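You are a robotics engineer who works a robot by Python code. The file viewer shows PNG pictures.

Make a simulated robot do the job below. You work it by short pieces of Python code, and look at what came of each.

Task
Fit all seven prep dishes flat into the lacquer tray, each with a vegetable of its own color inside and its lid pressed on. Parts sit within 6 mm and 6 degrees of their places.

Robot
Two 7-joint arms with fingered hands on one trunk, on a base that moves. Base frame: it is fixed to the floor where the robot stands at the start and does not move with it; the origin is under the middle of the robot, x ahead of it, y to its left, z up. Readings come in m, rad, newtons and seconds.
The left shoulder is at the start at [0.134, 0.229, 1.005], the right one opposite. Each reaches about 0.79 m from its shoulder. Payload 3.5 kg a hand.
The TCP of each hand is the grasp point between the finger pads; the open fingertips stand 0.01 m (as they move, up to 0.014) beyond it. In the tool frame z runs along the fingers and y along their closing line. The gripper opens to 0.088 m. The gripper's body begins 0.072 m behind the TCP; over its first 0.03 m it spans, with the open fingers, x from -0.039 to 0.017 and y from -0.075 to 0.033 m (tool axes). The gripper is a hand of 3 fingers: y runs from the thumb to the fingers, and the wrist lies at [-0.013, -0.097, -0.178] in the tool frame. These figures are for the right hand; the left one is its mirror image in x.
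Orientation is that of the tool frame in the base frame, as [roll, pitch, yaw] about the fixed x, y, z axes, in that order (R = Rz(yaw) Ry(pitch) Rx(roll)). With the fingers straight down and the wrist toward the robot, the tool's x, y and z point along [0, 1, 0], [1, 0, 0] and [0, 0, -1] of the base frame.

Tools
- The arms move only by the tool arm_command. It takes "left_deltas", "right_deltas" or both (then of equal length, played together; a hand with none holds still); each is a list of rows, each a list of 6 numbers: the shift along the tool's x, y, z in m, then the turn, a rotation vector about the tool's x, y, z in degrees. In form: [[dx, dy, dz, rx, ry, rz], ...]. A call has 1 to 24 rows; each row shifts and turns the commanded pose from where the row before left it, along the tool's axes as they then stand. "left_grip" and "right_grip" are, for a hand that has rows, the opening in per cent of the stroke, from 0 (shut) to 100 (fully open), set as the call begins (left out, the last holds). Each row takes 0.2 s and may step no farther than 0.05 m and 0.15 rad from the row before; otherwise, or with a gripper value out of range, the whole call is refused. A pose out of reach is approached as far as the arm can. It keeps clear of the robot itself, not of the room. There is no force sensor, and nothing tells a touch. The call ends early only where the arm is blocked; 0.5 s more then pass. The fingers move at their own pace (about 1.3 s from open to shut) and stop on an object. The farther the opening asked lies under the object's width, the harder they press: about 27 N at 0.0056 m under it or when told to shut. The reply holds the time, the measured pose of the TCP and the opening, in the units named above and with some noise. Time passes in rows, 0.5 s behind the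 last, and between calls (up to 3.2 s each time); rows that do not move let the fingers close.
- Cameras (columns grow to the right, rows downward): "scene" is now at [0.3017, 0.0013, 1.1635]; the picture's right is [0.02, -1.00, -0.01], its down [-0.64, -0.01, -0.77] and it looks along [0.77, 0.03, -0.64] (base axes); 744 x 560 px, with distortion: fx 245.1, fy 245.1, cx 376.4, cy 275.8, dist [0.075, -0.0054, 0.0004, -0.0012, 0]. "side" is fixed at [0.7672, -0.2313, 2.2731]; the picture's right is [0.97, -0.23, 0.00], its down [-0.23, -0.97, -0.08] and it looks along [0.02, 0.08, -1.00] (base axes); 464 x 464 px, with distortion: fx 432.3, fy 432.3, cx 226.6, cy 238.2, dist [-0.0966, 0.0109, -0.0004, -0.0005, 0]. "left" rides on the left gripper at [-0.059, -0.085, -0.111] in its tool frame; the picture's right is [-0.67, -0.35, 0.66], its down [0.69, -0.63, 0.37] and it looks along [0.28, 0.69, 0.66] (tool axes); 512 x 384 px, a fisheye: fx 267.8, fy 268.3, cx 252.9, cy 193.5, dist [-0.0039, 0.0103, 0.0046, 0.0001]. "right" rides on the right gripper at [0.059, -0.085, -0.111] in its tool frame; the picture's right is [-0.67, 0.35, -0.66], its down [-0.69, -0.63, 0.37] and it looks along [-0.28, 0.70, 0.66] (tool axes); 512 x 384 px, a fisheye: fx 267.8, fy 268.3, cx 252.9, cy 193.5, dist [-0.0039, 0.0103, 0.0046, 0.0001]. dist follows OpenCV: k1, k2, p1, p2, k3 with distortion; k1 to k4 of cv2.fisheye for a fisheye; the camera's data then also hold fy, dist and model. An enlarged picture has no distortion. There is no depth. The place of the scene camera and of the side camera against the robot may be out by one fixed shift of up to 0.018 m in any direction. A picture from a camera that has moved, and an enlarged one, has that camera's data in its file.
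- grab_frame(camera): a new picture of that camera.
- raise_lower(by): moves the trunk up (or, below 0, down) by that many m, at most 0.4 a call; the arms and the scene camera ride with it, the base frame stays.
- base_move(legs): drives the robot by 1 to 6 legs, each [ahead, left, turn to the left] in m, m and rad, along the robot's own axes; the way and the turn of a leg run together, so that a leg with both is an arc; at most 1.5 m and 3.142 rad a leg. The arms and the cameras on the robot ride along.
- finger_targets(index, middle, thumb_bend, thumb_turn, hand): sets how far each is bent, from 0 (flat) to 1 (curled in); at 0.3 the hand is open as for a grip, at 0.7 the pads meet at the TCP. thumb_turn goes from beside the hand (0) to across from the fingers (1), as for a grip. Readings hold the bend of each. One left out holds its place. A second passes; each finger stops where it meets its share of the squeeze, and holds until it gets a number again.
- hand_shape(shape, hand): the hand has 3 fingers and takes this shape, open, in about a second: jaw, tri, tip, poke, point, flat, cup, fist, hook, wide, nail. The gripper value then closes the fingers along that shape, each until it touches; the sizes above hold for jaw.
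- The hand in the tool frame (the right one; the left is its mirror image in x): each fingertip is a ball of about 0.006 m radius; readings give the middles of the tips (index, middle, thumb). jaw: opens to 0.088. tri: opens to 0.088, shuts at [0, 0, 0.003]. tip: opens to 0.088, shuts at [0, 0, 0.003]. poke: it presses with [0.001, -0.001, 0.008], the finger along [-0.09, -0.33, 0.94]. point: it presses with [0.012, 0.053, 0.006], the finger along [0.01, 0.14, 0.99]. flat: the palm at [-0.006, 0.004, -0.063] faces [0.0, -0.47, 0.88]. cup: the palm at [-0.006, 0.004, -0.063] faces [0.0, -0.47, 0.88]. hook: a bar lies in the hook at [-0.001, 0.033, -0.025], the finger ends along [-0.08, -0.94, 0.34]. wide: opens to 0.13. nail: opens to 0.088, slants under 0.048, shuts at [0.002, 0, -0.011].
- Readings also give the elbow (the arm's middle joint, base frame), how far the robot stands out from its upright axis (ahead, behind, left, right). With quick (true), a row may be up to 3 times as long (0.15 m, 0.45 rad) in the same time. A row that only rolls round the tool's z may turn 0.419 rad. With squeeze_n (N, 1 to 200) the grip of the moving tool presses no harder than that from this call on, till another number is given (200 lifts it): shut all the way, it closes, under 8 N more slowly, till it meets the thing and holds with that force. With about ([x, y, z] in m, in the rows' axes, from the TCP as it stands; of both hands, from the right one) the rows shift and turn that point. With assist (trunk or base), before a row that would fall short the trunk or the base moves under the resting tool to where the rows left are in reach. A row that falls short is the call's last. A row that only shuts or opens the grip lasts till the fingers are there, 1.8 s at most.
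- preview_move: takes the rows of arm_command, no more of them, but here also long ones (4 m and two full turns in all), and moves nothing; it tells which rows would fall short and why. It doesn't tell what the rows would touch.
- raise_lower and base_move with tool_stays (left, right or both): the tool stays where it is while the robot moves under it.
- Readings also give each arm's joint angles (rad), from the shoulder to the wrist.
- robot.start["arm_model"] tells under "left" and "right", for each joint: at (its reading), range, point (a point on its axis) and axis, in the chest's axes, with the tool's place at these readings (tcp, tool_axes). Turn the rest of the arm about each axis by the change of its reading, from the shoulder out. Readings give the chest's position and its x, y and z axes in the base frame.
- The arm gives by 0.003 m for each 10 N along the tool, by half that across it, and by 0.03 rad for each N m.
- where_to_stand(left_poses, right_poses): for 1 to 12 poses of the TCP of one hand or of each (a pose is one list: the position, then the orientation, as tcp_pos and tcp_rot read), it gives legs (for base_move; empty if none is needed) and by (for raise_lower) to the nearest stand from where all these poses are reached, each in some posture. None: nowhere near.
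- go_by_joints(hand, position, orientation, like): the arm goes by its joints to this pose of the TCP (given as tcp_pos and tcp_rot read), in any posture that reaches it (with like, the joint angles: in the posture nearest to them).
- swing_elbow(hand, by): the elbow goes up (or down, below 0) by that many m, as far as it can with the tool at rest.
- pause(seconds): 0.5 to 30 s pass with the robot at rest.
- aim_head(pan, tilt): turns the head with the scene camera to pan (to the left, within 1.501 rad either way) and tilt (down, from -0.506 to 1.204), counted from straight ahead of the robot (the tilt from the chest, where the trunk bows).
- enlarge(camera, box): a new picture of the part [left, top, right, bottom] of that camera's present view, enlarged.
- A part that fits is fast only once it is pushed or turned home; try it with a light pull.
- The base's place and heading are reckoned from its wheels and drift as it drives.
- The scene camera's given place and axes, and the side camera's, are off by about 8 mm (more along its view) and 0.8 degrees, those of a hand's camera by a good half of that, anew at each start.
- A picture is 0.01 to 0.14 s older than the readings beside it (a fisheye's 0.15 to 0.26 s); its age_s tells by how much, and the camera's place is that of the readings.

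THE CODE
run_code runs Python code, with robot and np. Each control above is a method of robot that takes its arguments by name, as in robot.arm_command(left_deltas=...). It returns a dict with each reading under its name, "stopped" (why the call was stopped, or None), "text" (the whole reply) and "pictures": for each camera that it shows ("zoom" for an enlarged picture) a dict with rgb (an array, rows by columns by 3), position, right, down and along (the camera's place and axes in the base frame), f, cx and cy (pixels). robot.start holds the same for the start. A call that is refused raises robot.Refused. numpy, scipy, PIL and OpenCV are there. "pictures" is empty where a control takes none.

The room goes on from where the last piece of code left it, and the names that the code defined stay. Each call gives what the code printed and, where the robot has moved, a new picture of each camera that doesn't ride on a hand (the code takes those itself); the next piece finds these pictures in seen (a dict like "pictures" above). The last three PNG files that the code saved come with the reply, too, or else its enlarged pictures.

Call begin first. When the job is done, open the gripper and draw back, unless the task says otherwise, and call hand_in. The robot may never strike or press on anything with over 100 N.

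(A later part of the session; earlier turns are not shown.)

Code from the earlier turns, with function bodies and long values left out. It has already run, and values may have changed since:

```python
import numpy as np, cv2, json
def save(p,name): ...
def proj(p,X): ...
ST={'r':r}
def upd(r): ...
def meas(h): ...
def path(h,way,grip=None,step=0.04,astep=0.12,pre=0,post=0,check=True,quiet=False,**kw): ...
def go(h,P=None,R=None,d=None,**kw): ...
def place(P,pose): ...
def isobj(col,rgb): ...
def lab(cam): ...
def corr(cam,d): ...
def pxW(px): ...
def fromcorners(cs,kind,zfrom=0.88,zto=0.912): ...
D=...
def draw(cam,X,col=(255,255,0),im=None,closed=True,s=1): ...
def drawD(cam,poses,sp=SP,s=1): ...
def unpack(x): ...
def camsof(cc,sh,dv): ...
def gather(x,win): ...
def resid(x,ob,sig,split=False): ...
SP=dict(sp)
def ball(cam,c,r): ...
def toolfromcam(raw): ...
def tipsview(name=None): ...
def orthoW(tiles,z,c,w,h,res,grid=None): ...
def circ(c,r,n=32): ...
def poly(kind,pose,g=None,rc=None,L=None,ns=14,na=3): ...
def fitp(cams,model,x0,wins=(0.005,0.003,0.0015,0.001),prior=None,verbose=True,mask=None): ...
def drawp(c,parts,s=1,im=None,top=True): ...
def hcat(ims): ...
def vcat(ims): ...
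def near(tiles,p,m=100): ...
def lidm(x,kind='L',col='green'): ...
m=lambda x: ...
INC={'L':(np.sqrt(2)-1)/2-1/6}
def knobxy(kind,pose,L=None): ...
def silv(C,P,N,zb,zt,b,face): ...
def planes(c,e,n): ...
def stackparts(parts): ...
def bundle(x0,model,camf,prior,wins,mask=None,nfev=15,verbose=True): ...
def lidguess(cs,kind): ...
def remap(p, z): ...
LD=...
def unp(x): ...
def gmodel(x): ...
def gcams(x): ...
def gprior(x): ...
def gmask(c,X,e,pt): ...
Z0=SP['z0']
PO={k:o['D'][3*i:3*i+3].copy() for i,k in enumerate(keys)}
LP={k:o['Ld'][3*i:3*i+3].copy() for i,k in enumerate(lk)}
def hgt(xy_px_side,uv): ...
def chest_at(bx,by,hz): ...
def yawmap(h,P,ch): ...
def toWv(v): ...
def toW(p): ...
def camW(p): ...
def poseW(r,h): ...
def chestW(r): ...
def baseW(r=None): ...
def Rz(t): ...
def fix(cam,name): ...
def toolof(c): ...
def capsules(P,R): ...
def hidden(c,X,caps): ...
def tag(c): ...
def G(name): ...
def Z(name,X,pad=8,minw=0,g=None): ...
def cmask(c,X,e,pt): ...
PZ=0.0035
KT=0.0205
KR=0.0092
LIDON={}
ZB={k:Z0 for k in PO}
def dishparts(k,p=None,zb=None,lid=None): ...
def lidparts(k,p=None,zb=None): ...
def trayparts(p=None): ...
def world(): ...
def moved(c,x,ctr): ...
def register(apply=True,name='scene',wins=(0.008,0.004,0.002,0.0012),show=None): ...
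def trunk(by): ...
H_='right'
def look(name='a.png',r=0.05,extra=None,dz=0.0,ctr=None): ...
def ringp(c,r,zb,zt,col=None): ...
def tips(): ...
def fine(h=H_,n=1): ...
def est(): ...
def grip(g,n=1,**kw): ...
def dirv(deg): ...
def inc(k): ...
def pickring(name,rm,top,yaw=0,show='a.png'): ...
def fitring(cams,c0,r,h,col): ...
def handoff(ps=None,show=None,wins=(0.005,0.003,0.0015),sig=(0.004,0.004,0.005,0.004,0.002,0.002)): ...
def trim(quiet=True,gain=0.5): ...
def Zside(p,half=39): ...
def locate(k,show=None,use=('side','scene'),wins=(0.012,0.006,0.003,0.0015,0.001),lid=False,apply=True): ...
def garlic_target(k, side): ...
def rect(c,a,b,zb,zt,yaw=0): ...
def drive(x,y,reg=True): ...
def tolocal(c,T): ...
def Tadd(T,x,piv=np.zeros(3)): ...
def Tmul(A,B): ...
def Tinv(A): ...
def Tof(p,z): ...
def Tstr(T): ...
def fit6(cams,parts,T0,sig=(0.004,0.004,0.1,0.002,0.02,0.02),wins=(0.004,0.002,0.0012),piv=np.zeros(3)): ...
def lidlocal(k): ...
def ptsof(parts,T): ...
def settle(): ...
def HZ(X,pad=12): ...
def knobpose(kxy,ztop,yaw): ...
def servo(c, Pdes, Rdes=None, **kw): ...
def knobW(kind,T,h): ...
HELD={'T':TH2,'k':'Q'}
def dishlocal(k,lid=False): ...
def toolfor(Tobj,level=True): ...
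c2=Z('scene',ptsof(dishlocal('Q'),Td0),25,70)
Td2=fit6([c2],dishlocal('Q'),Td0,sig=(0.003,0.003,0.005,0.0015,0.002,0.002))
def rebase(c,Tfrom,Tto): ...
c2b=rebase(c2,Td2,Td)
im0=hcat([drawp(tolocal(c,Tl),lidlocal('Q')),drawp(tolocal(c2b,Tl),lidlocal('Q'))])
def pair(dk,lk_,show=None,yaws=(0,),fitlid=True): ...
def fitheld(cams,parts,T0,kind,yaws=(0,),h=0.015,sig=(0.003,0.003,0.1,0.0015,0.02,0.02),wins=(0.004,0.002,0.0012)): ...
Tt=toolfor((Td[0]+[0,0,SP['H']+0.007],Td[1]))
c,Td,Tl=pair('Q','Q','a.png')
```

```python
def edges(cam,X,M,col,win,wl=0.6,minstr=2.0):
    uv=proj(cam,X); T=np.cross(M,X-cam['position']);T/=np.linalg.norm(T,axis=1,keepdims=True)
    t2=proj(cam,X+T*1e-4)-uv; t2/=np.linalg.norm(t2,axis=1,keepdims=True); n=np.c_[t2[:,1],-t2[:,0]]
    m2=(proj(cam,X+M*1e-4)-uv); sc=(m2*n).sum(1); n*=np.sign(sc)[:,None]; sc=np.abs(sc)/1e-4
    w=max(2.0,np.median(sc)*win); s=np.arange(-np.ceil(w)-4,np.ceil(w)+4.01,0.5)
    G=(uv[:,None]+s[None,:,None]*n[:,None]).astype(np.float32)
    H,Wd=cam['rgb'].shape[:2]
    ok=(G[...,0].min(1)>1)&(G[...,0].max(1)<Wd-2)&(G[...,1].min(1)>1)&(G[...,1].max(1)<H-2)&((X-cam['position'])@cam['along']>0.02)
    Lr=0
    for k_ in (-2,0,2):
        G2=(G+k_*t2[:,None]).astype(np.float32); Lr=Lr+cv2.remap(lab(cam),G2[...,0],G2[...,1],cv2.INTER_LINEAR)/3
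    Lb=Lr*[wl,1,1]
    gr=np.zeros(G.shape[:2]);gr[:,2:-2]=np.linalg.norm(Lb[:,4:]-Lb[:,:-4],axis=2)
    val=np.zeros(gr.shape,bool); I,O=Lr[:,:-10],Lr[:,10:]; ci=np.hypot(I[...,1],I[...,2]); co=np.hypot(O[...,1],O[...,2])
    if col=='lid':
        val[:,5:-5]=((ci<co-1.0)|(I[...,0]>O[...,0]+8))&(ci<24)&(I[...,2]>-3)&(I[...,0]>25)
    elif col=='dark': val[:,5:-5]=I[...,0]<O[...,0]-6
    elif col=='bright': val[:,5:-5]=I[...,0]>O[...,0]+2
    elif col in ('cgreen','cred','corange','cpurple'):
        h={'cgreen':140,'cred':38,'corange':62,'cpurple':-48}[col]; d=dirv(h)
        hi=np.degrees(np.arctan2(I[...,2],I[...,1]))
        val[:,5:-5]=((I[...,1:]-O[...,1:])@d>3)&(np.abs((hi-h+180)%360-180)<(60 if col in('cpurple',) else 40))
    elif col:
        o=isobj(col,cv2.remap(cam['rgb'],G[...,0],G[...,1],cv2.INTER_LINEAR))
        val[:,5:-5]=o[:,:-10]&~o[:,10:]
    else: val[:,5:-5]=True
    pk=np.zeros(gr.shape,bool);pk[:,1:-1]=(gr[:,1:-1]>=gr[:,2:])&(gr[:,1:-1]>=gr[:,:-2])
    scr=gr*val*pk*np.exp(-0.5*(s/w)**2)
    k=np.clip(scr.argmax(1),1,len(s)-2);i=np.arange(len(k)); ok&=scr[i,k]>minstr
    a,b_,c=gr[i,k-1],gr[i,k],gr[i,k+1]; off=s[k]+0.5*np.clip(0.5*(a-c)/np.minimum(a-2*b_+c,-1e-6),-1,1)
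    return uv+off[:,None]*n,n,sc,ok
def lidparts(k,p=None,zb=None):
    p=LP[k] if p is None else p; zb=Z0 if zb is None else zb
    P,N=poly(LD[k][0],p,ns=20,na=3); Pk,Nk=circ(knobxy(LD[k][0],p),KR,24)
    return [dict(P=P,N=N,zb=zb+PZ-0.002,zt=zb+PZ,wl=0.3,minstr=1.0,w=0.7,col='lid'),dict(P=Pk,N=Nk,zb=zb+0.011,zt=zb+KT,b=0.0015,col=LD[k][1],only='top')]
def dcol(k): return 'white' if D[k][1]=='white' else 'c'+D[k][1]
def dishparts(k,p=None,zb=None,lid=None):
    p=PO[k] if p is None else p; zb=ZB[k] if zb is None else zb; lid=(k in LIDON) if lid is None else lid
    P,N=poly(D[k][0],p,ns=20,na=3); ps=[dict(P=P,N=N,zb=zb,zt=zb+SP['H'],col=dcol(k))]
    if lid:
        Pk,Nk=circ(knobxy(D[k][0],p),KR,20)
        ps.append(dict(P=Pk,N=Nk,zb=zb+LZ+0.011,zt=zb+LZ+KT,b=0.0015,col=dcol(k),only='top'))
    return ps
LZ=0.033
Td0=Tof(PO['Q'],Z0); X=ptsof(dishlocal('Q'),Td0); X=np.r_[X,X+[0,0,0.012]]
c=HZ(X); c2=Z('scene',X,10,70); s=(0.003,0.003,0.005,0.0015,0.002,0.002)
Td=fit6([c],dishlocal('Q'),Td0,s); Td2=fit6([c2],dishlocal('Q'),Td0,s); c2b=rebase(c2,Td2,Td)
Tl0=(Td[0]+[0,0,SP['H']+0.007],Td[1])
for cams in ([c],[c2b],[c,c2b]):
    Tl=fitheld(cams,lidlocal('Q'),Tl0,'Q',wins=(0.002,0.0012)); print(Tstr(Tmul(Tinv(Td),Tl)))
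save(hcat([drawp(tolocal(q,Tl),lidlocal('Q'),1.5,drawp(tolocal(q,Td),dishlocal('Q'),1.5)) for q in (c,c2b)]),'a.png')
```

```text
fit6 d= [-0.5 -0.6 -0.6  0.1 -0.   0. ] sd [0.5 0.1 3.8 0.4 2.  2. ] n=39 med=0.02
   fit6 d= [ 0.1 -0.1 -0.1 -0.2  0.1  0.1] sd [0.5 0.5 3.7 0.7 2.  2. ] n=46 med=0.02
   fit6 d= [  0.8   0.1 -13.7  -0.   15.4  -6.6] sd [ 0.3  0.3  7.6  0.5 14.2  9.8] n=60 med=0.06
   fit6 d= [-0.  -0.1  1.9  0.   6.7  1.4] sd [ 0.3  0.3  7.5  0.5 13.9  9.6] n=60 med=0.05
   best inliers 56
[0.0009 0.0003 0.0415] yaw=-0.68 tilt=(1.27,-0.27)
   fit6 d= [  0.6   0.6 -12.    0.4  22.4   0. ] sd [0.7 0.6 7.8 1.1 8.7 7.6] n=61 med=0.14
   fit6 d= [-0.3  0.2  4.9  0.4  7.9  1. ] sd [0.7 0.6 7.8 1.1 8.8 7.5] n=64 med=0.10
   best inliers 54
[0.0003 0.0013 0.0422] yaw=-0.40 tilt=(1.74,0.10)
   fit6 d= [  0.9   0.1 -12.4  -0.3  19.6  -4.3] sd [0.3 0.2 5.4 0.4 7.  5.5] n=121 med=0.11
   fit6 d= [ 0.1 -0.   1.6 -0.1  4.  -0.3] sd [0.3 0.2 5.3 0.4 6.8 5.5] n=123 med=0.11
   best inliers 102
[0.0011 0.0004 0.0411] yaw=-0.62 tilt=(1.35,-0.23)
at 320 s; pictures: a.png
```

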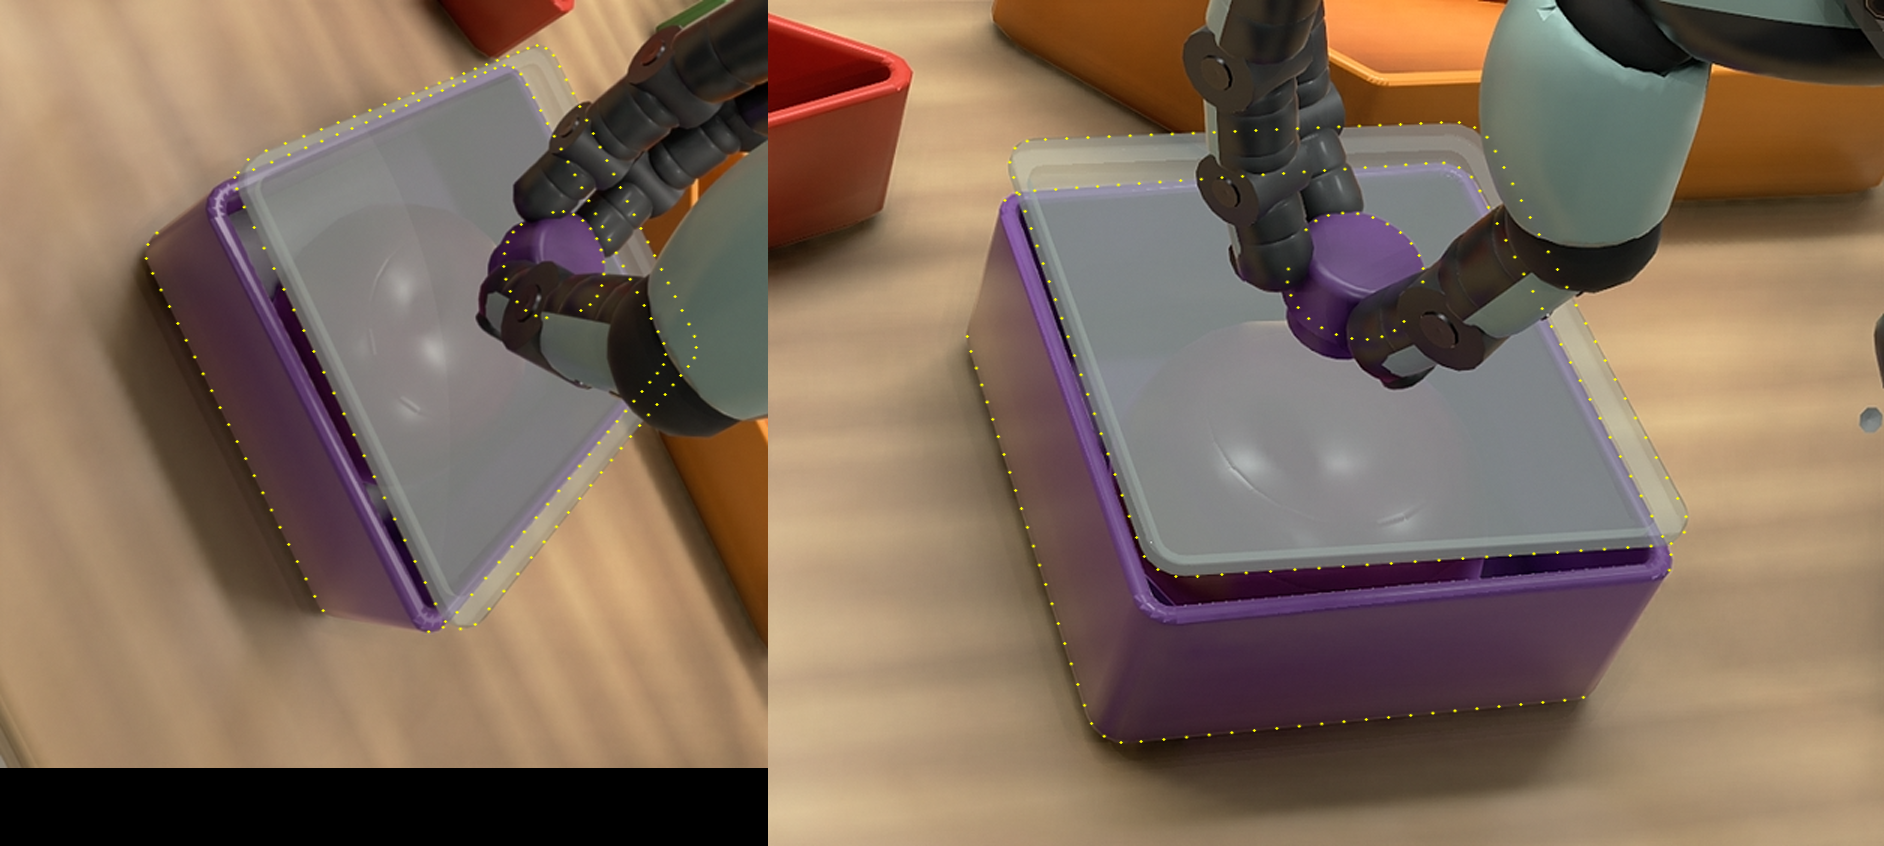

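```python
HELD['T']=Tmul(Tinv(toolof(c)),Tl)
Tt=toolfor((Td[0]+[0,0,SP['H']+0.004],Td[1])); servo(c,Tt[0],Tt[1]); settle()
go(H_,d=[0,0,-0.006],step=0.002); settle()
c,Td,Tl=pair('Q','Q','a.png')
cams=look('b.png',r=0.055,dz=-0.01)
```

```text
right t=320.7 P=[ 0.5276 -0.288   0.9242] yaw=24.4 tilt=1.1 err=[-1.4 -1.   1.6] w=0.0096 q=[ 1.74  1.55 -1.34  2.34  1.55 -1.15  1.24] elb=[ 0.3  -0.59  1.13]
right t=322.1 P=[ 0.5301 -0.2876  0.9171] yaw=24.4 tilt=1.3 err=[ 1.  -0.5  0.5] w=0.0105 q=[ 1.72  1.54 -1.34  2.34  1.53 -1.14  1.24] elb=[ 0.3  -0.59  1.13]
   fit6 d= [ 1.  -0.2 -2.8 -3.   0.3 -0.1] sd [0.7 0.2 4.3 0.5 2.  2. ] n=32 med=0.10
   fit6 d= [ 0.3  0.1 -0.4 -0.4  0.1  0.1] sd [0.5 0.7 4.2 0.8 2.  2. ] n=33 med=0.03
   fit6 d= [  0.8   0.  -14.7  -0.9 -11.4 -31.5] sd [0.3 0.2 7.  0.4 9.6 6.3] n=118 med=0.28
   fit6 d= [ 0.1 -0.  -0.9 -0.1 -0.2 -1.4] sd [0.3 0.2 7.1 0.4 9.6 6.3] n=119 med=0.29
   best inliers 63
dish [ 0.5308 -0.2925  0.8604] yaw=-1.61 tilt=(0.02,-0.01) 
lid in dish [-0.0004 -0.0004  0.0345] yaw=-0.49 tilt=(-0.58,-1.33) [[0.0051, 0.006, 0.0024], [-0.0098, 0.0097, 0.0038], [-0.0002, -0.0144, 0.0021]]
at 323 s; pictures: scene, side, a.png, b.png
```

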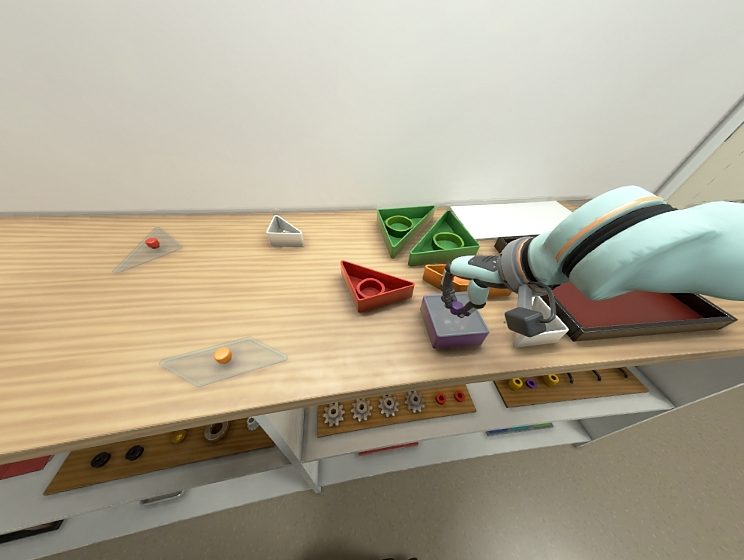

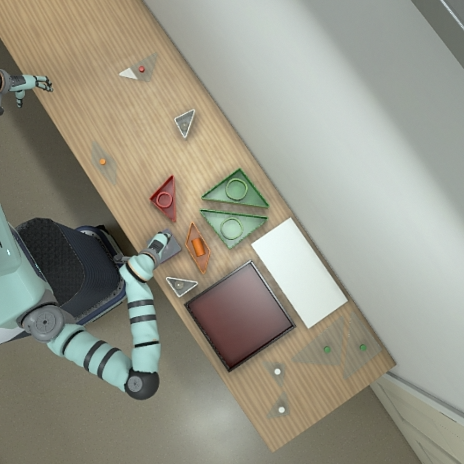

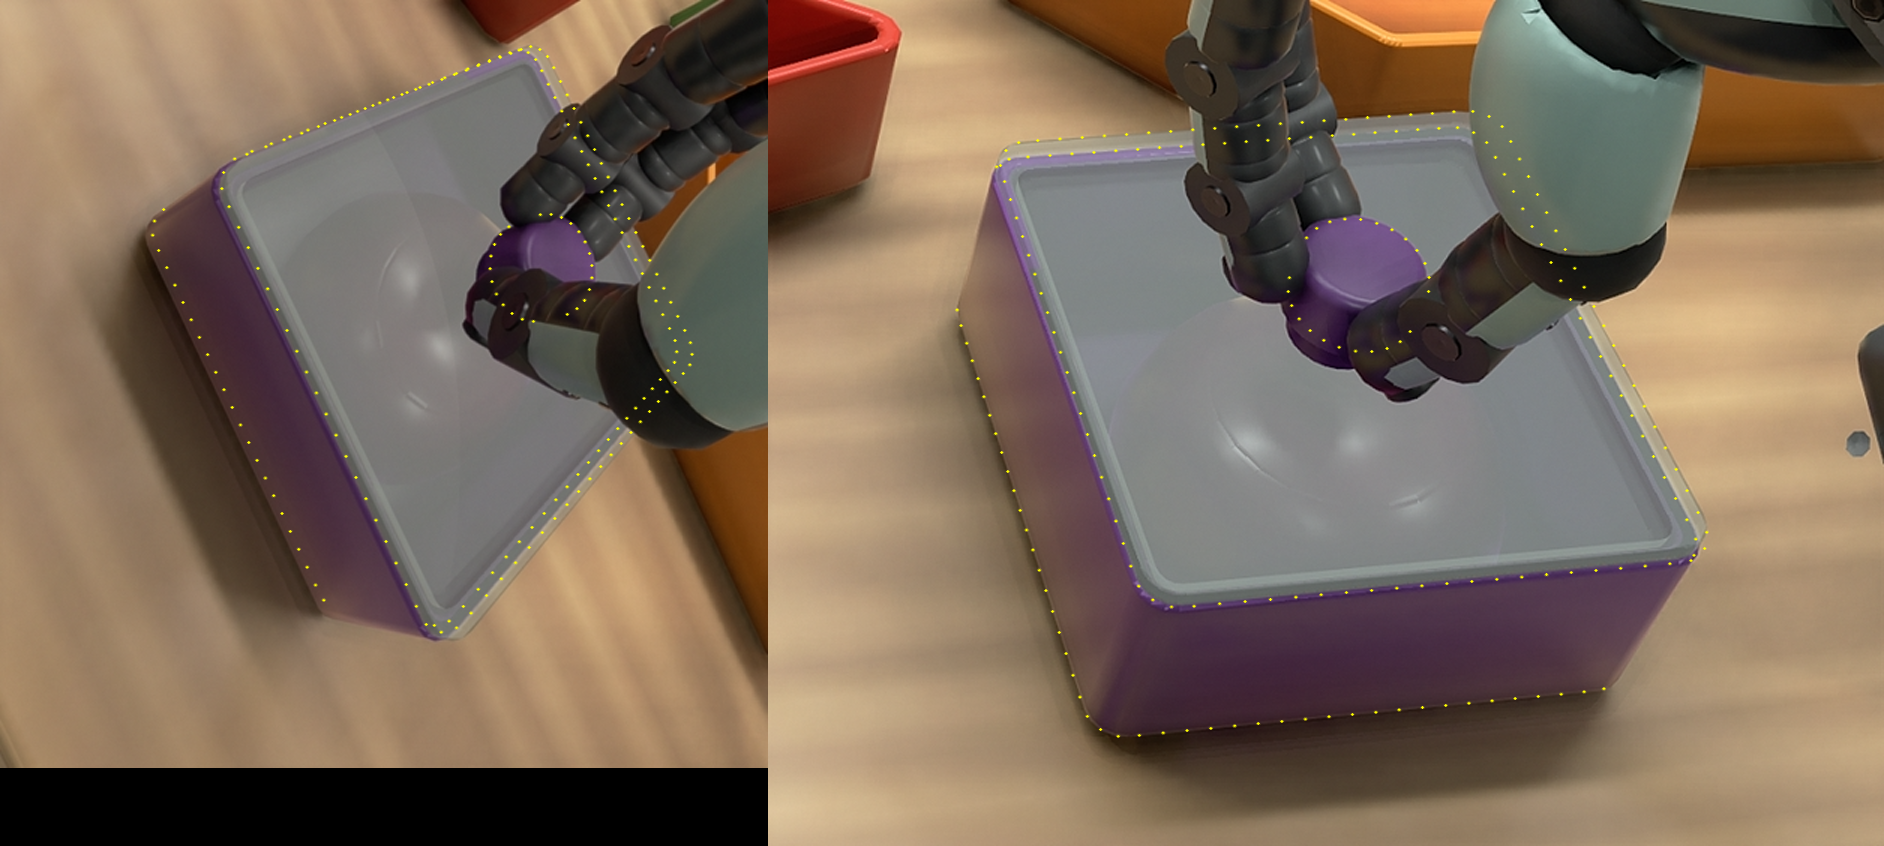

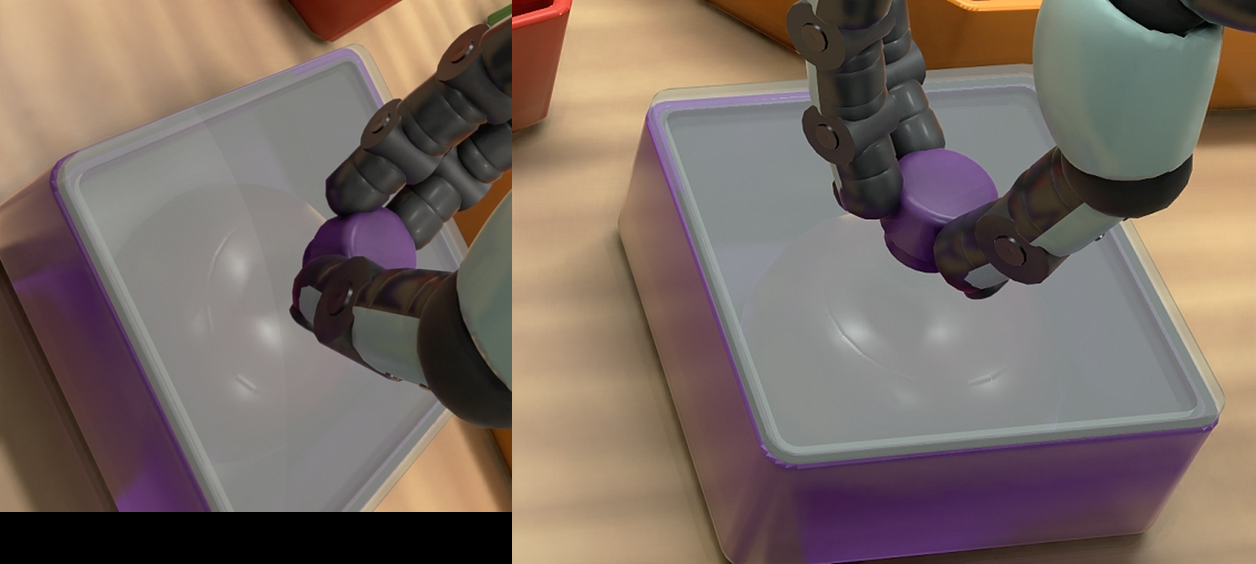

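```python
go(H_,d=[0,0,-0.004],step=0.001,post=2); settle(); print(ST['r']['right_fingertips'])
grip(40,3)
go(H_,d=[0,0,0.045],step=0.01); settle()
def lidstate(k,lk_,show=None,p=None):
    Td0=Tof(PO[k],ZB[k]); X=ptsof(dishlocal(k),Td0); X=np.r_[X,X+[0,0,0.012]]
    c=HZ(X); c2=Z('scene',X,10,70); s=(0.003,0.003,0.01,0.0015,0.002,0.002)
    Td=fit6([c],dishlocal(k,False),Td0,s); Td2=fit6([c2],dishlocal(k,False),Td0,s); c2b=rebase(c2,Td2,Td)
    Tl=fitheld([c,c2b],lidlocal(lk_),Tmul(Td,(np.array([0,0,LZ]),np.eye(3))),LD[lk_][0],sig=(0.002,0.002,0.02,0.002,0.02,0.02),wins=(0.002,0.0012))
    print('dish',Tstr(Td2),'\nlid in dish',Tstr(Tmul(Tinv(Td),Tl)))
    if show: save(hcat([cv2.resize(q['rgb'],None,fx=1.5,fy=1.5,interpolation=cv2.INTER_CUBIC) for q in (c,c2b)]),show)
    return c,Td,Tl
c,Td,Tl=lidstate('Q','Q','a.png')
```

```text
right t=323.9 P=[ 0.5293 -0.2873  0.9163] yaw=24.4 tilt=1.4 err=[ 0.3 -0.3  3.7] w=0.0104 q=[ 1.71  1.54 -1.34  2.34  1.52 -1.14  1.25] elb=[ 0.3  -0.58  1.14]
[[0.0064, 0.0055, 0.0037], [-0.0088, 0.0101, 0.0027], [-0.0002, -0.0144, 0.0021]]
grip 40 w 0.0354 tips [[0.0054, 0.0233, 0.0033], [-0.0106, 0.0236, 0.0046], [0.0, -0.025, 0.002]]
right t=327.6 P=[ 0.5311 -0.2874  0.9597] yaw=24.4 tilt=1.3 err=[ 2.1 -0.4  2.1] w=0.0354 q=[ 1.81  1.56 -1.29  2.31  1.7  -1.21  1.2 ] elb=[ 0.29 -0.59  1.15]
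   fit6 d= [ 0.1 -0.6  4.4  0.9 -0.1 -0. ] sd [0.4 0.1 4.6 0.5 2.  2. ] n=52 med=0.04
   fit6 d= [ 0.  -0.2  2.9 -0.3 -0.   0.1] sd [0.4 0.4 4.7 0.6 2.  2. ] n=60 med=0.03
   fit6 d= [ 2.7 -2.5  3.2 -1.5  6.9 -1.9] sd [0.3 0.2 5.4 0.4 6.3 4.6] n=168 med=0.20
   fit6 d= [ 0.1 -0.1  0.8 -0.2  0.9 -0.6] sd [0.3 0.2 5.4 0.4 6.3 4.6] n=169 med=0.19
   best inliers 125
dish [ 0.5298 -0.2924  0.8631] yaw=-1.28 tilt=(-0.00,0.00) 
lid in dish [ 0.0029 -0.0024  0.0314] yaw=0.23 tilt=(0.45,-0.13)
at 328 s; pictures: scene, side, a.png
```

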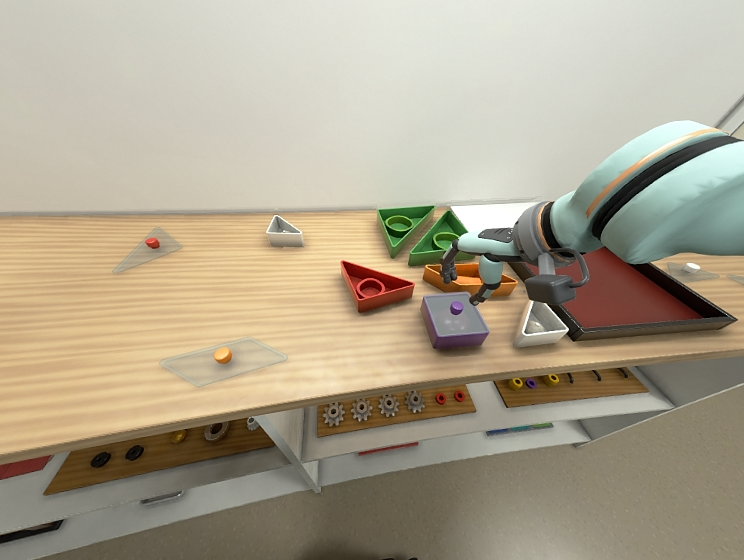

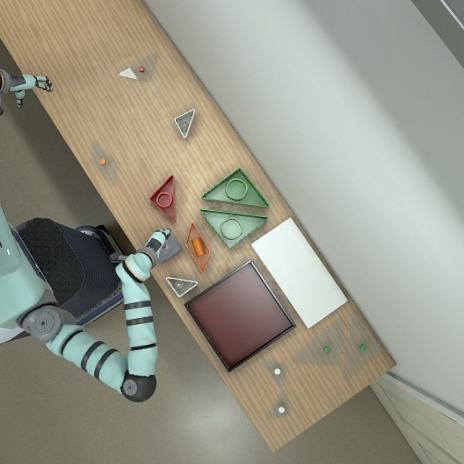

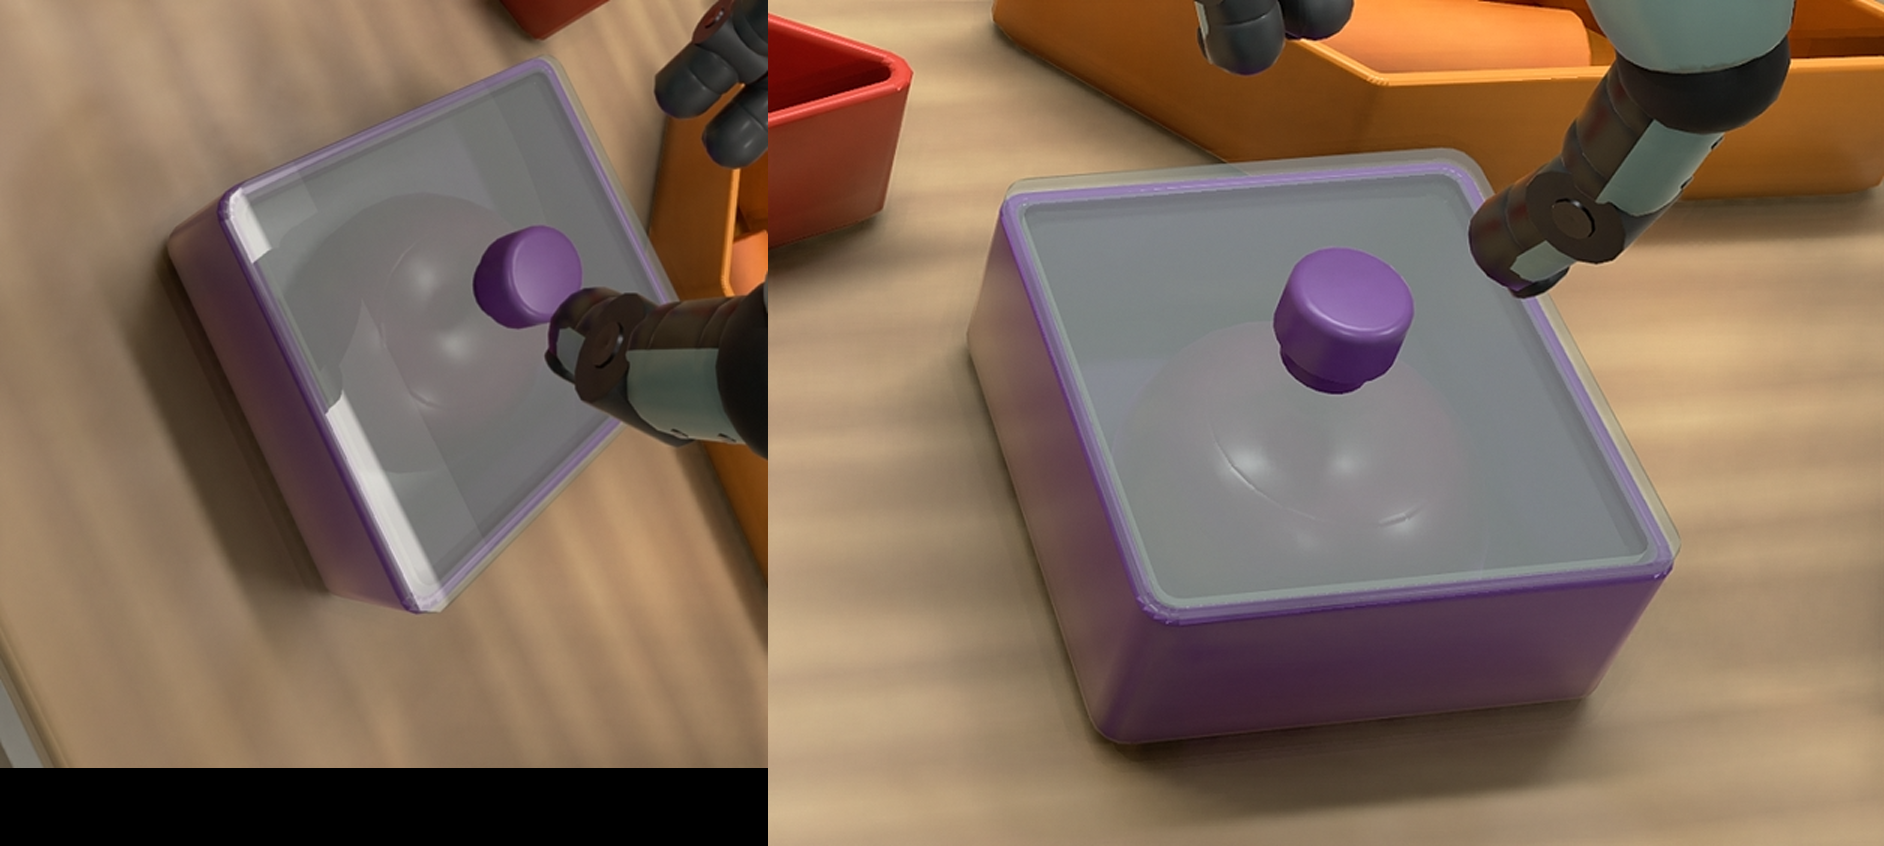

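```python
go(H_,[0.50,-0.42,0.93+0.02],60); settle()
zs=Zside(np.r_[PO['Q'][:2],0.9],39); Td0=Tof(PO['Q'],Z0); X=ptsof(dishlocal('Q'),Td0); X=np.r_[X,X+[0,0,0.025]]
c=HZ(X); c2=Z('scene',X,10,70)
save(hcat([cv2.resize(q['rgb'],None,fx=1.4,fy=1.4,interpolation=cv2.INTER_CUBIC) for q in (zs,c)]),'a.png')
def knobp(k,h=0.0095):
    P,N=circ([0,0],KR,32); return [dict(P=P,N=N,zb=-h,zt=0,b=0.0015,col='c'+D[k][1] if D[k][1]!='white' else 'white',only='top')]
s=(0.003,0.003,0.01,0.0015,0.002,0.002)
Td2=fit6([c2],dishlocal('Q',False),Td0,s); Td=fit6([c],dishlocal('Q',False),Td0,s); Ts=fit6([zs],dishlocal('Q',False),Td0,s)
cams=[rebase(c,Td,Td2),c2,rebase(zs,Ts,Td2)]
Tk=fit6(cams,knobp('Q'),(Td2[0]+[0,0,0.054],np.eye(3)),(0.003,0.003,0.001,0.003,0.001,0.001),(0.003,0.002,0.001)); print(Tk[0]-Td2[0])
save(hcat([drawp(tolocal(q,Tk),knobp('Q')) for q in cams]),'b.png')
```

```text
right t=329.8 P=[ 0.4995 -0.4234  0.9495] yaw=60.2 tilt=0.4 err=[-0.5 -3.4 -0.5] w=0.0354 q=[ 1.57  1.92 -1.28  2.03  2.58 -1.11 -0.44] elb=[ 0.19 -0.62  1.15]
   fit6 d= [ 0.2 -0.2  3.6 -0.5  0.   0.2] sd [0.4 0.4 4.2 0.6 2.  2. ] n=67 med=0.02
   fit6 d= [ 1.8 -1.5  1.   0.3  0.2 -0.2] sd [0.5 0.7 5.6 0.5 2.  1.9] n=50 med=0.03
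   fit6 d= [ 0.2  0.2  4.7 -0.5  0.   0.3] sd [0.2 0.3 4.2 1.4 2.  2. ] n=68 med=0.08
   fit6 d= [ 0.4 -0.2 -0.   0.3 -0.   0. ] sd [0.1 0.1 1.  0.2 1.  1. ] n=48 med=0.03
[ 0.0004 -0.0002  0.0543]
at 330 s; pictures: scene, side, a.png, b.png
```

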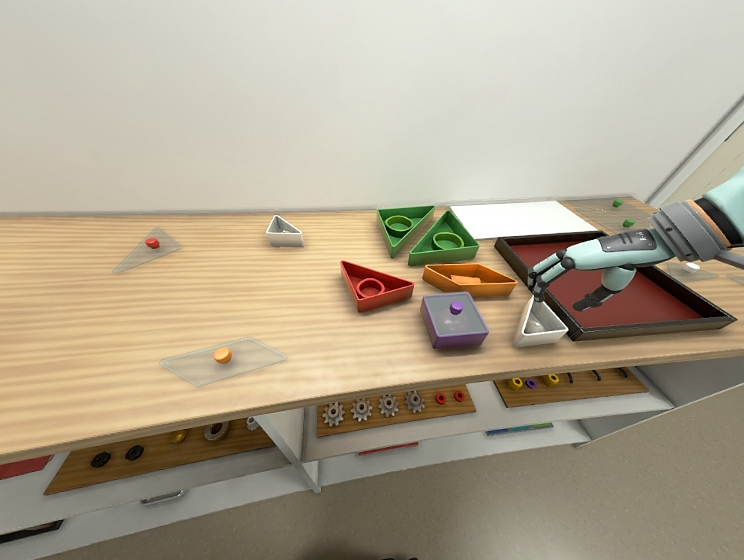

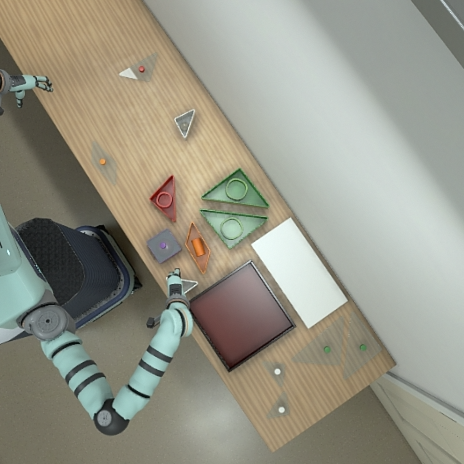

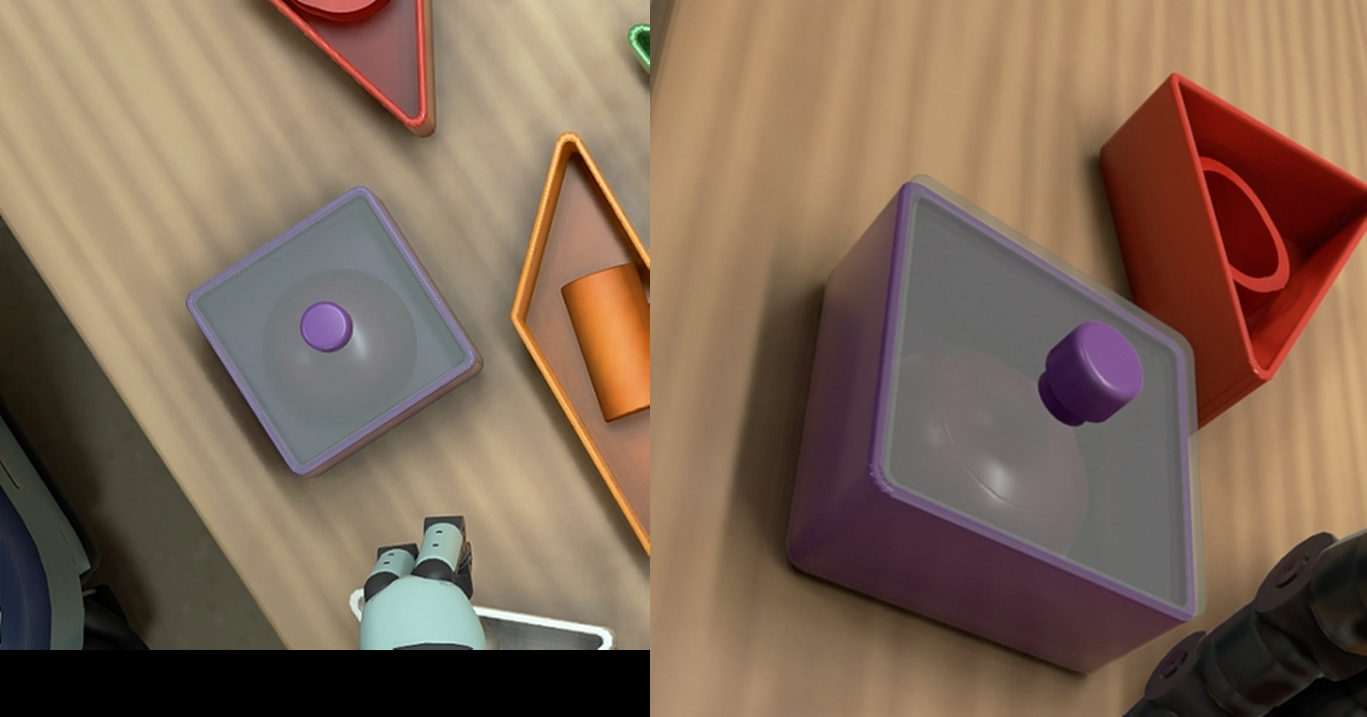

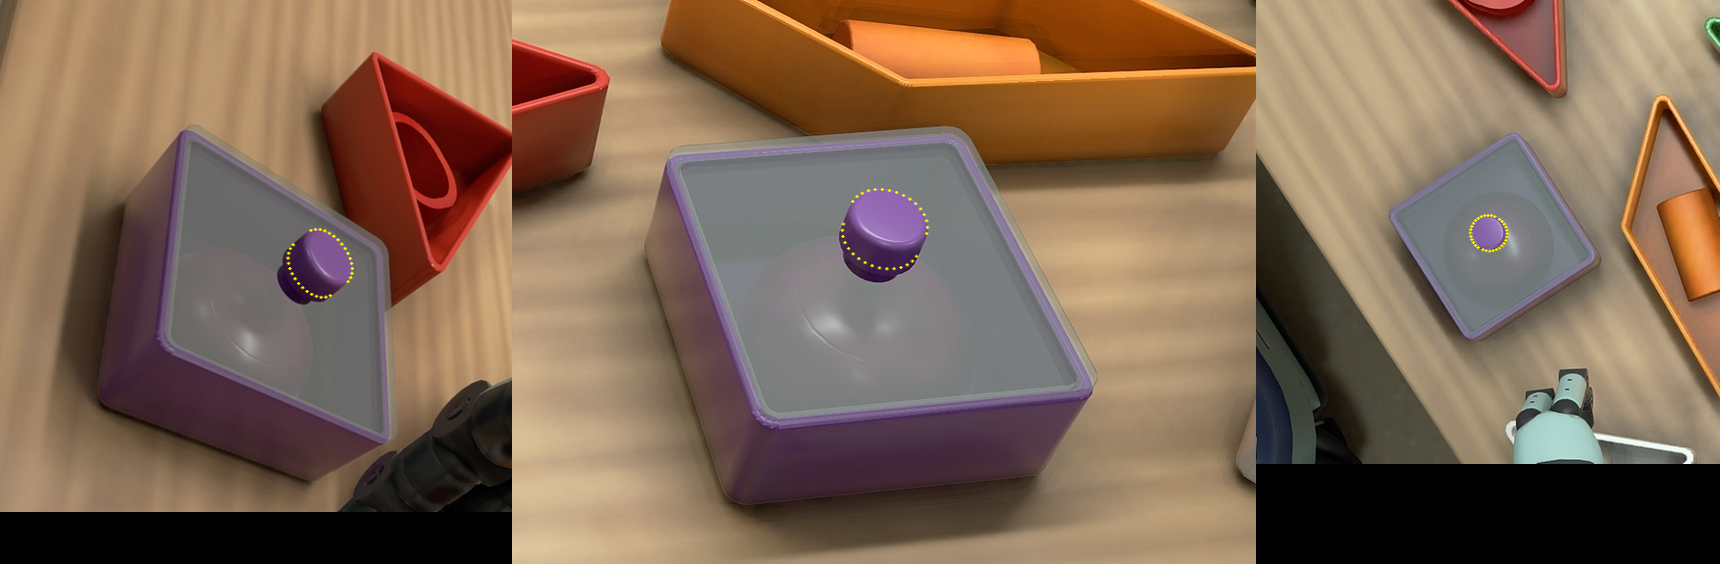

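```python
LZ=0.0338; LIDON['Q']='Q'; PO['Q']=np.r_[0.5299,-0.2923,np.radians(-1.22)]
KX=np.array([-0.001,-0.0022,0.0])
go(H_,[0.51,-0.38,0.975],20,quiet=True)
upd(robot.hand_shape(shape='tri',hand=H_))
def hoverknob(k,yaw,dz=0.024):
    kt=np.r_[inc(k),ZB[k]+LZ+KT]; P0=knobpose(kt[:2],kt[2],yaw)
    path(H_,[(P0+[0,0,0.055],yaw),(P0+[0,0,dz],yaw)],grip=42,quiet=True); trim(); settle()
    T0=Tof(PO[k],ZB[k]); c=HZ(ptsof(dishlocal(k,True),T0))
    T=fit6([c],dishlocal(k,True),T0,sig=(0.003,0.003,0.01,0.0015,0.002,0.002))
    return c,T
def grabknob(c,T,kind,h,yaw,sq=10):
    kt=knobW(kind,T,h); servo(c,knobpose(kt[:2],kt[2],yaw),step=0.008)
    grip(0,3,squeeze_n=sq); settle()
c,T=hoverknob('Q',20)
grabknob(c,T,'Q',LZ+KT,20)
def heldD(k,show=None,T0=None,yaws=(0,),wins=(0.004,0.002,0.0012)):
    g=G(H_); T0=Tmul(toolof(g),HELD['T']) if T0 is None else T0
    ps=dishlocal(k,True); X=ptsof(ps,T0); c=HZ(X); c2=Z('scene',X,14,70)
    T=fitheld([c],ps,T0,D[k][0],yaws,h=0.049,sig=(0.003,0.003,0.1,0.002,0.03,0.03),wins=wins)
    T2=fitheld([c2],ps,T,D[k][0],h=0.049,sig=(0.002,0.002,0.05,0.002,0.03,0.03),wins=(0.003,0.0015))
    HELD['T']=Tmul(Tinv(toolof(c)),T); print('held',Tstr(T),'\nhead',Tstr(T2),'knob in tool',knobW(D[k][0],HELD['T'],0.049).round(4),ST['r']['right_fingertips'])
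    if show: save(hcat([drawp(tolocal(c,T),ps,1.4),drawp(tolocal(c2,T2),ps,1.4)]),show)
    return c,T,T2
c,T,T2=heldD('Q',None,Tof(PO['Q'],Z0))
go(H_,d=[0,0,0.012],step=0.003); settle()
cams=look('a.png',r=0.06,dz=-0.025)
```

```text
fit6 d= [-1.1  0.4 -0.   0.8 -0.1  0.2] sd [0.4 0.1 4.6 0.4 2.  1.9] n=59 med=0.04
right t=337.4 P=[ 0.5306 -0.2919  0.9153] yaw=20.2 tilt=0.2 err=[ 0.1 -0.3 -0.4] w=0.0372 q=[ 1.65  1.52 -1.25  2.33  1.55 -1.23  1.33] elb=[ 0.31 -0.59  1.12]
grip 0 w 0.0131 tips [[0.0072, 0.0102, 0.0027], [-0.0069, 0.0113, 0.0029], [0.0001, -0.0152, 0.0021]]
   fit6 d= [-0.6 -1.2 -2.6  0.7  1.   0.4] sd [ 0.9  0.3  6.   0.4 12.4 15.2] n=38 med=0.01
   fit6 d= [-0.1 -0.  -0.   0.1  1.  -0.3] sd [ 0.9  0.3  6.   0.4 12.4 15.1] n=38 med=0.02
   best inliers 38
   fit6 d= [ 0.2  0.3 11.2 -0.6 16.5 14.1] sd [ 0.5  0.9 11.1  1.1 13.4 15.7] n=43 med=0.05
   fit6 d= [ 0.1 -0.1  2.7 -0.   3.7  1. ] sd [ 0.5  0.9 11.   1.1 13.2 15.7] n=42 med=0.05
   best inliers 37
held [ 0.5292 -0.2934  0.8642] yaw=-1.37 tilt=(0.11,0.00) 
head [ 0.5287 -0.2922  0.8635] yaw=-0.57 tilt=(1.27,0.88) knob in tool [-0.0013 -0.0023  0.0033] [[0.0066, 0.0096, 0.0027], [-0.0069, 0.0113, 0.0029], [0.0001, -0.0152, 0.0021]]
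right t=341.2 P=[ 0.5297 -0.2932  0.9283] yaw=20.2 tilt=0.2 err=[-0.7 -1.6  0.6] w=0.0111 q=[ 1.67  1.53 -1.24  2.33  1.6  -1.25  1.32] elb=[ 0.3  -0.59  1.13]
at 342 s; pictures: scene, side, a.png
```

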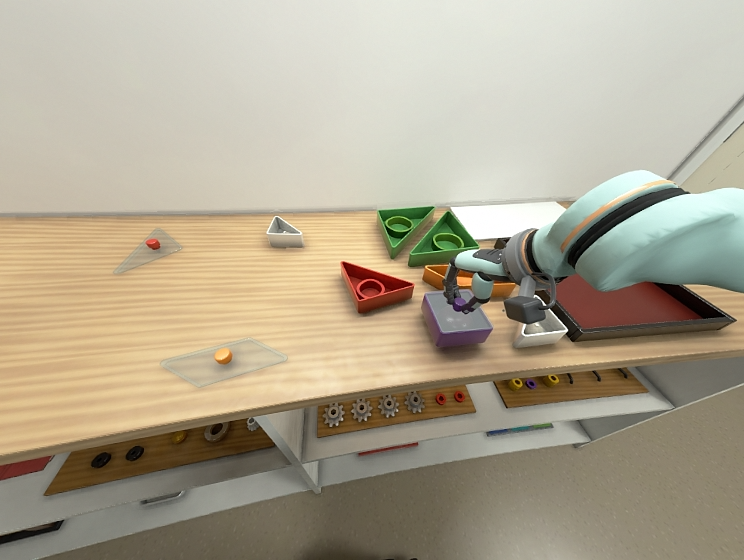

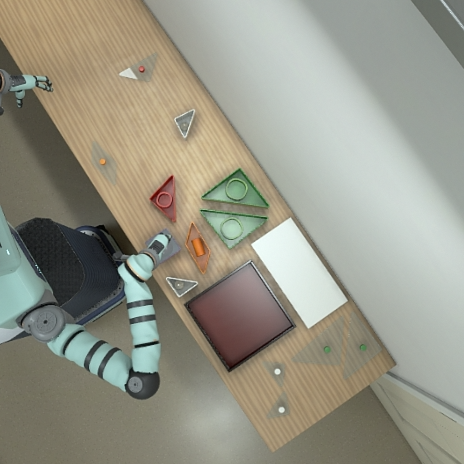

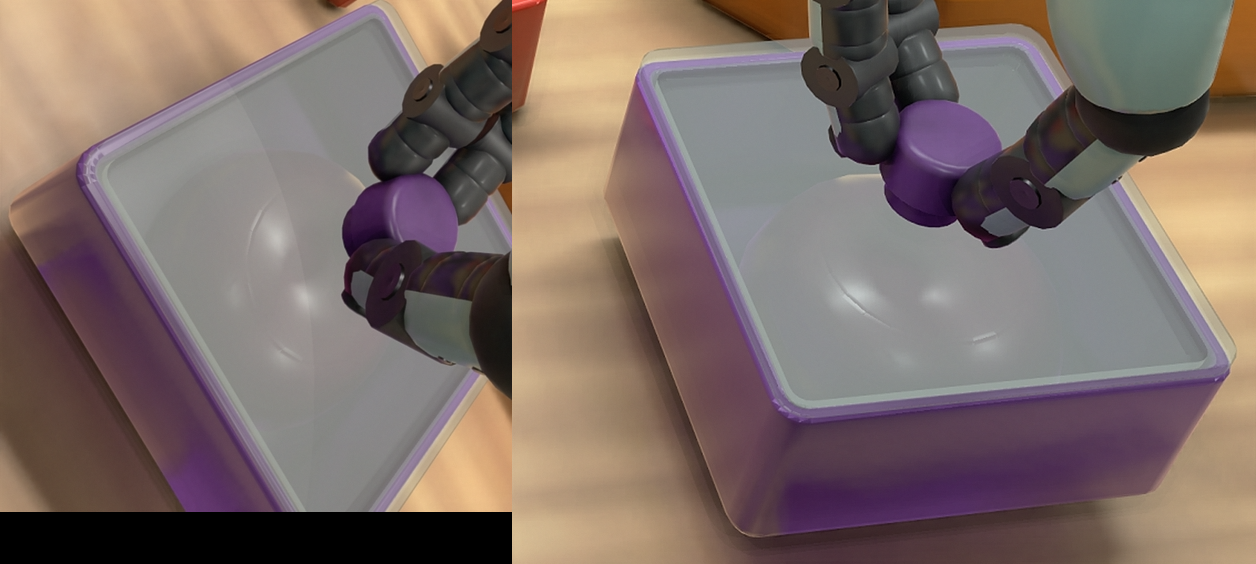

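```python
import io,contextlib
def quiet(f,*a,**k):
    b=io.StringIO()
    with contextlib.redirect_stdout(b): r=f(*a,**k)
    print('\n'.join(l for l in b.getvalue().split('\n') if l and not l.startswith('   ')))
    return r
quiet(heldD,'Q')
for i in range(3):
    upd(robot.pause(seconds=6)); quiet(heldD,'Q','a.png')
```

```text
held [ 0.5267 -0.2932  0.876 ] yaw=0.27 tilt=(1.19,1.51) 
head [ 0.5264 -0.2916  0.8755] yaw=0.76 tilt=(2.18,2.42) knob in tool [-0.0012 -0.0024  0.0038] [[0.0088, 0.0082, 0.0034], [-0.0082, 0.0113, 0.0047], [0.0002, -0.0134, 0.0024]]
held [ 0.528  -0.294   0.8762] yaw=-1.46 tilt=(0.54,0.36) 
head [ 0.5278 -0.2929  0.8757] yaw=-1.11 tilt=(1.04,1.13) knob in tool [-0.0015 -0.0022  0.0036] [[0.0078, 0.0089, 0.0027], [-0.0085, 0.01, 0.0024], [0.0002, -0.0134, 0.0024]]
held [ 0.5279 -0.295   0.8762] yaw=-0.19 tilt=(-0.61,0.82) 
head [ 0.5278 -0.2938  0.8755] yaw=0.30 tilt=(0.06,1.61) knob in tool [-0.0017 -0.0019  0.0036] [[0.0078, 0.0089, 0.0027], [-0.0081, 0.0113, 0.0031], [-0.0013, -0.0145, 0.0015]]
held [ 0.5278 -0.2944  0.8763] yaw=0.11 tilt=(0.22,0.82) 
head [ 0.5278 -0.2933  0.8757] yaw=0.54 tilt=(0.69,1.52) knob in tool [-0.0018 -0.002   0.0034] [[0.0078, 0.0089, 0.0027], [-0.0081, 0.0113, 0.0031], [-0.0013, -0.0145, 0.0015]]
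at 360 s; pictures: scene, side, a.png
```

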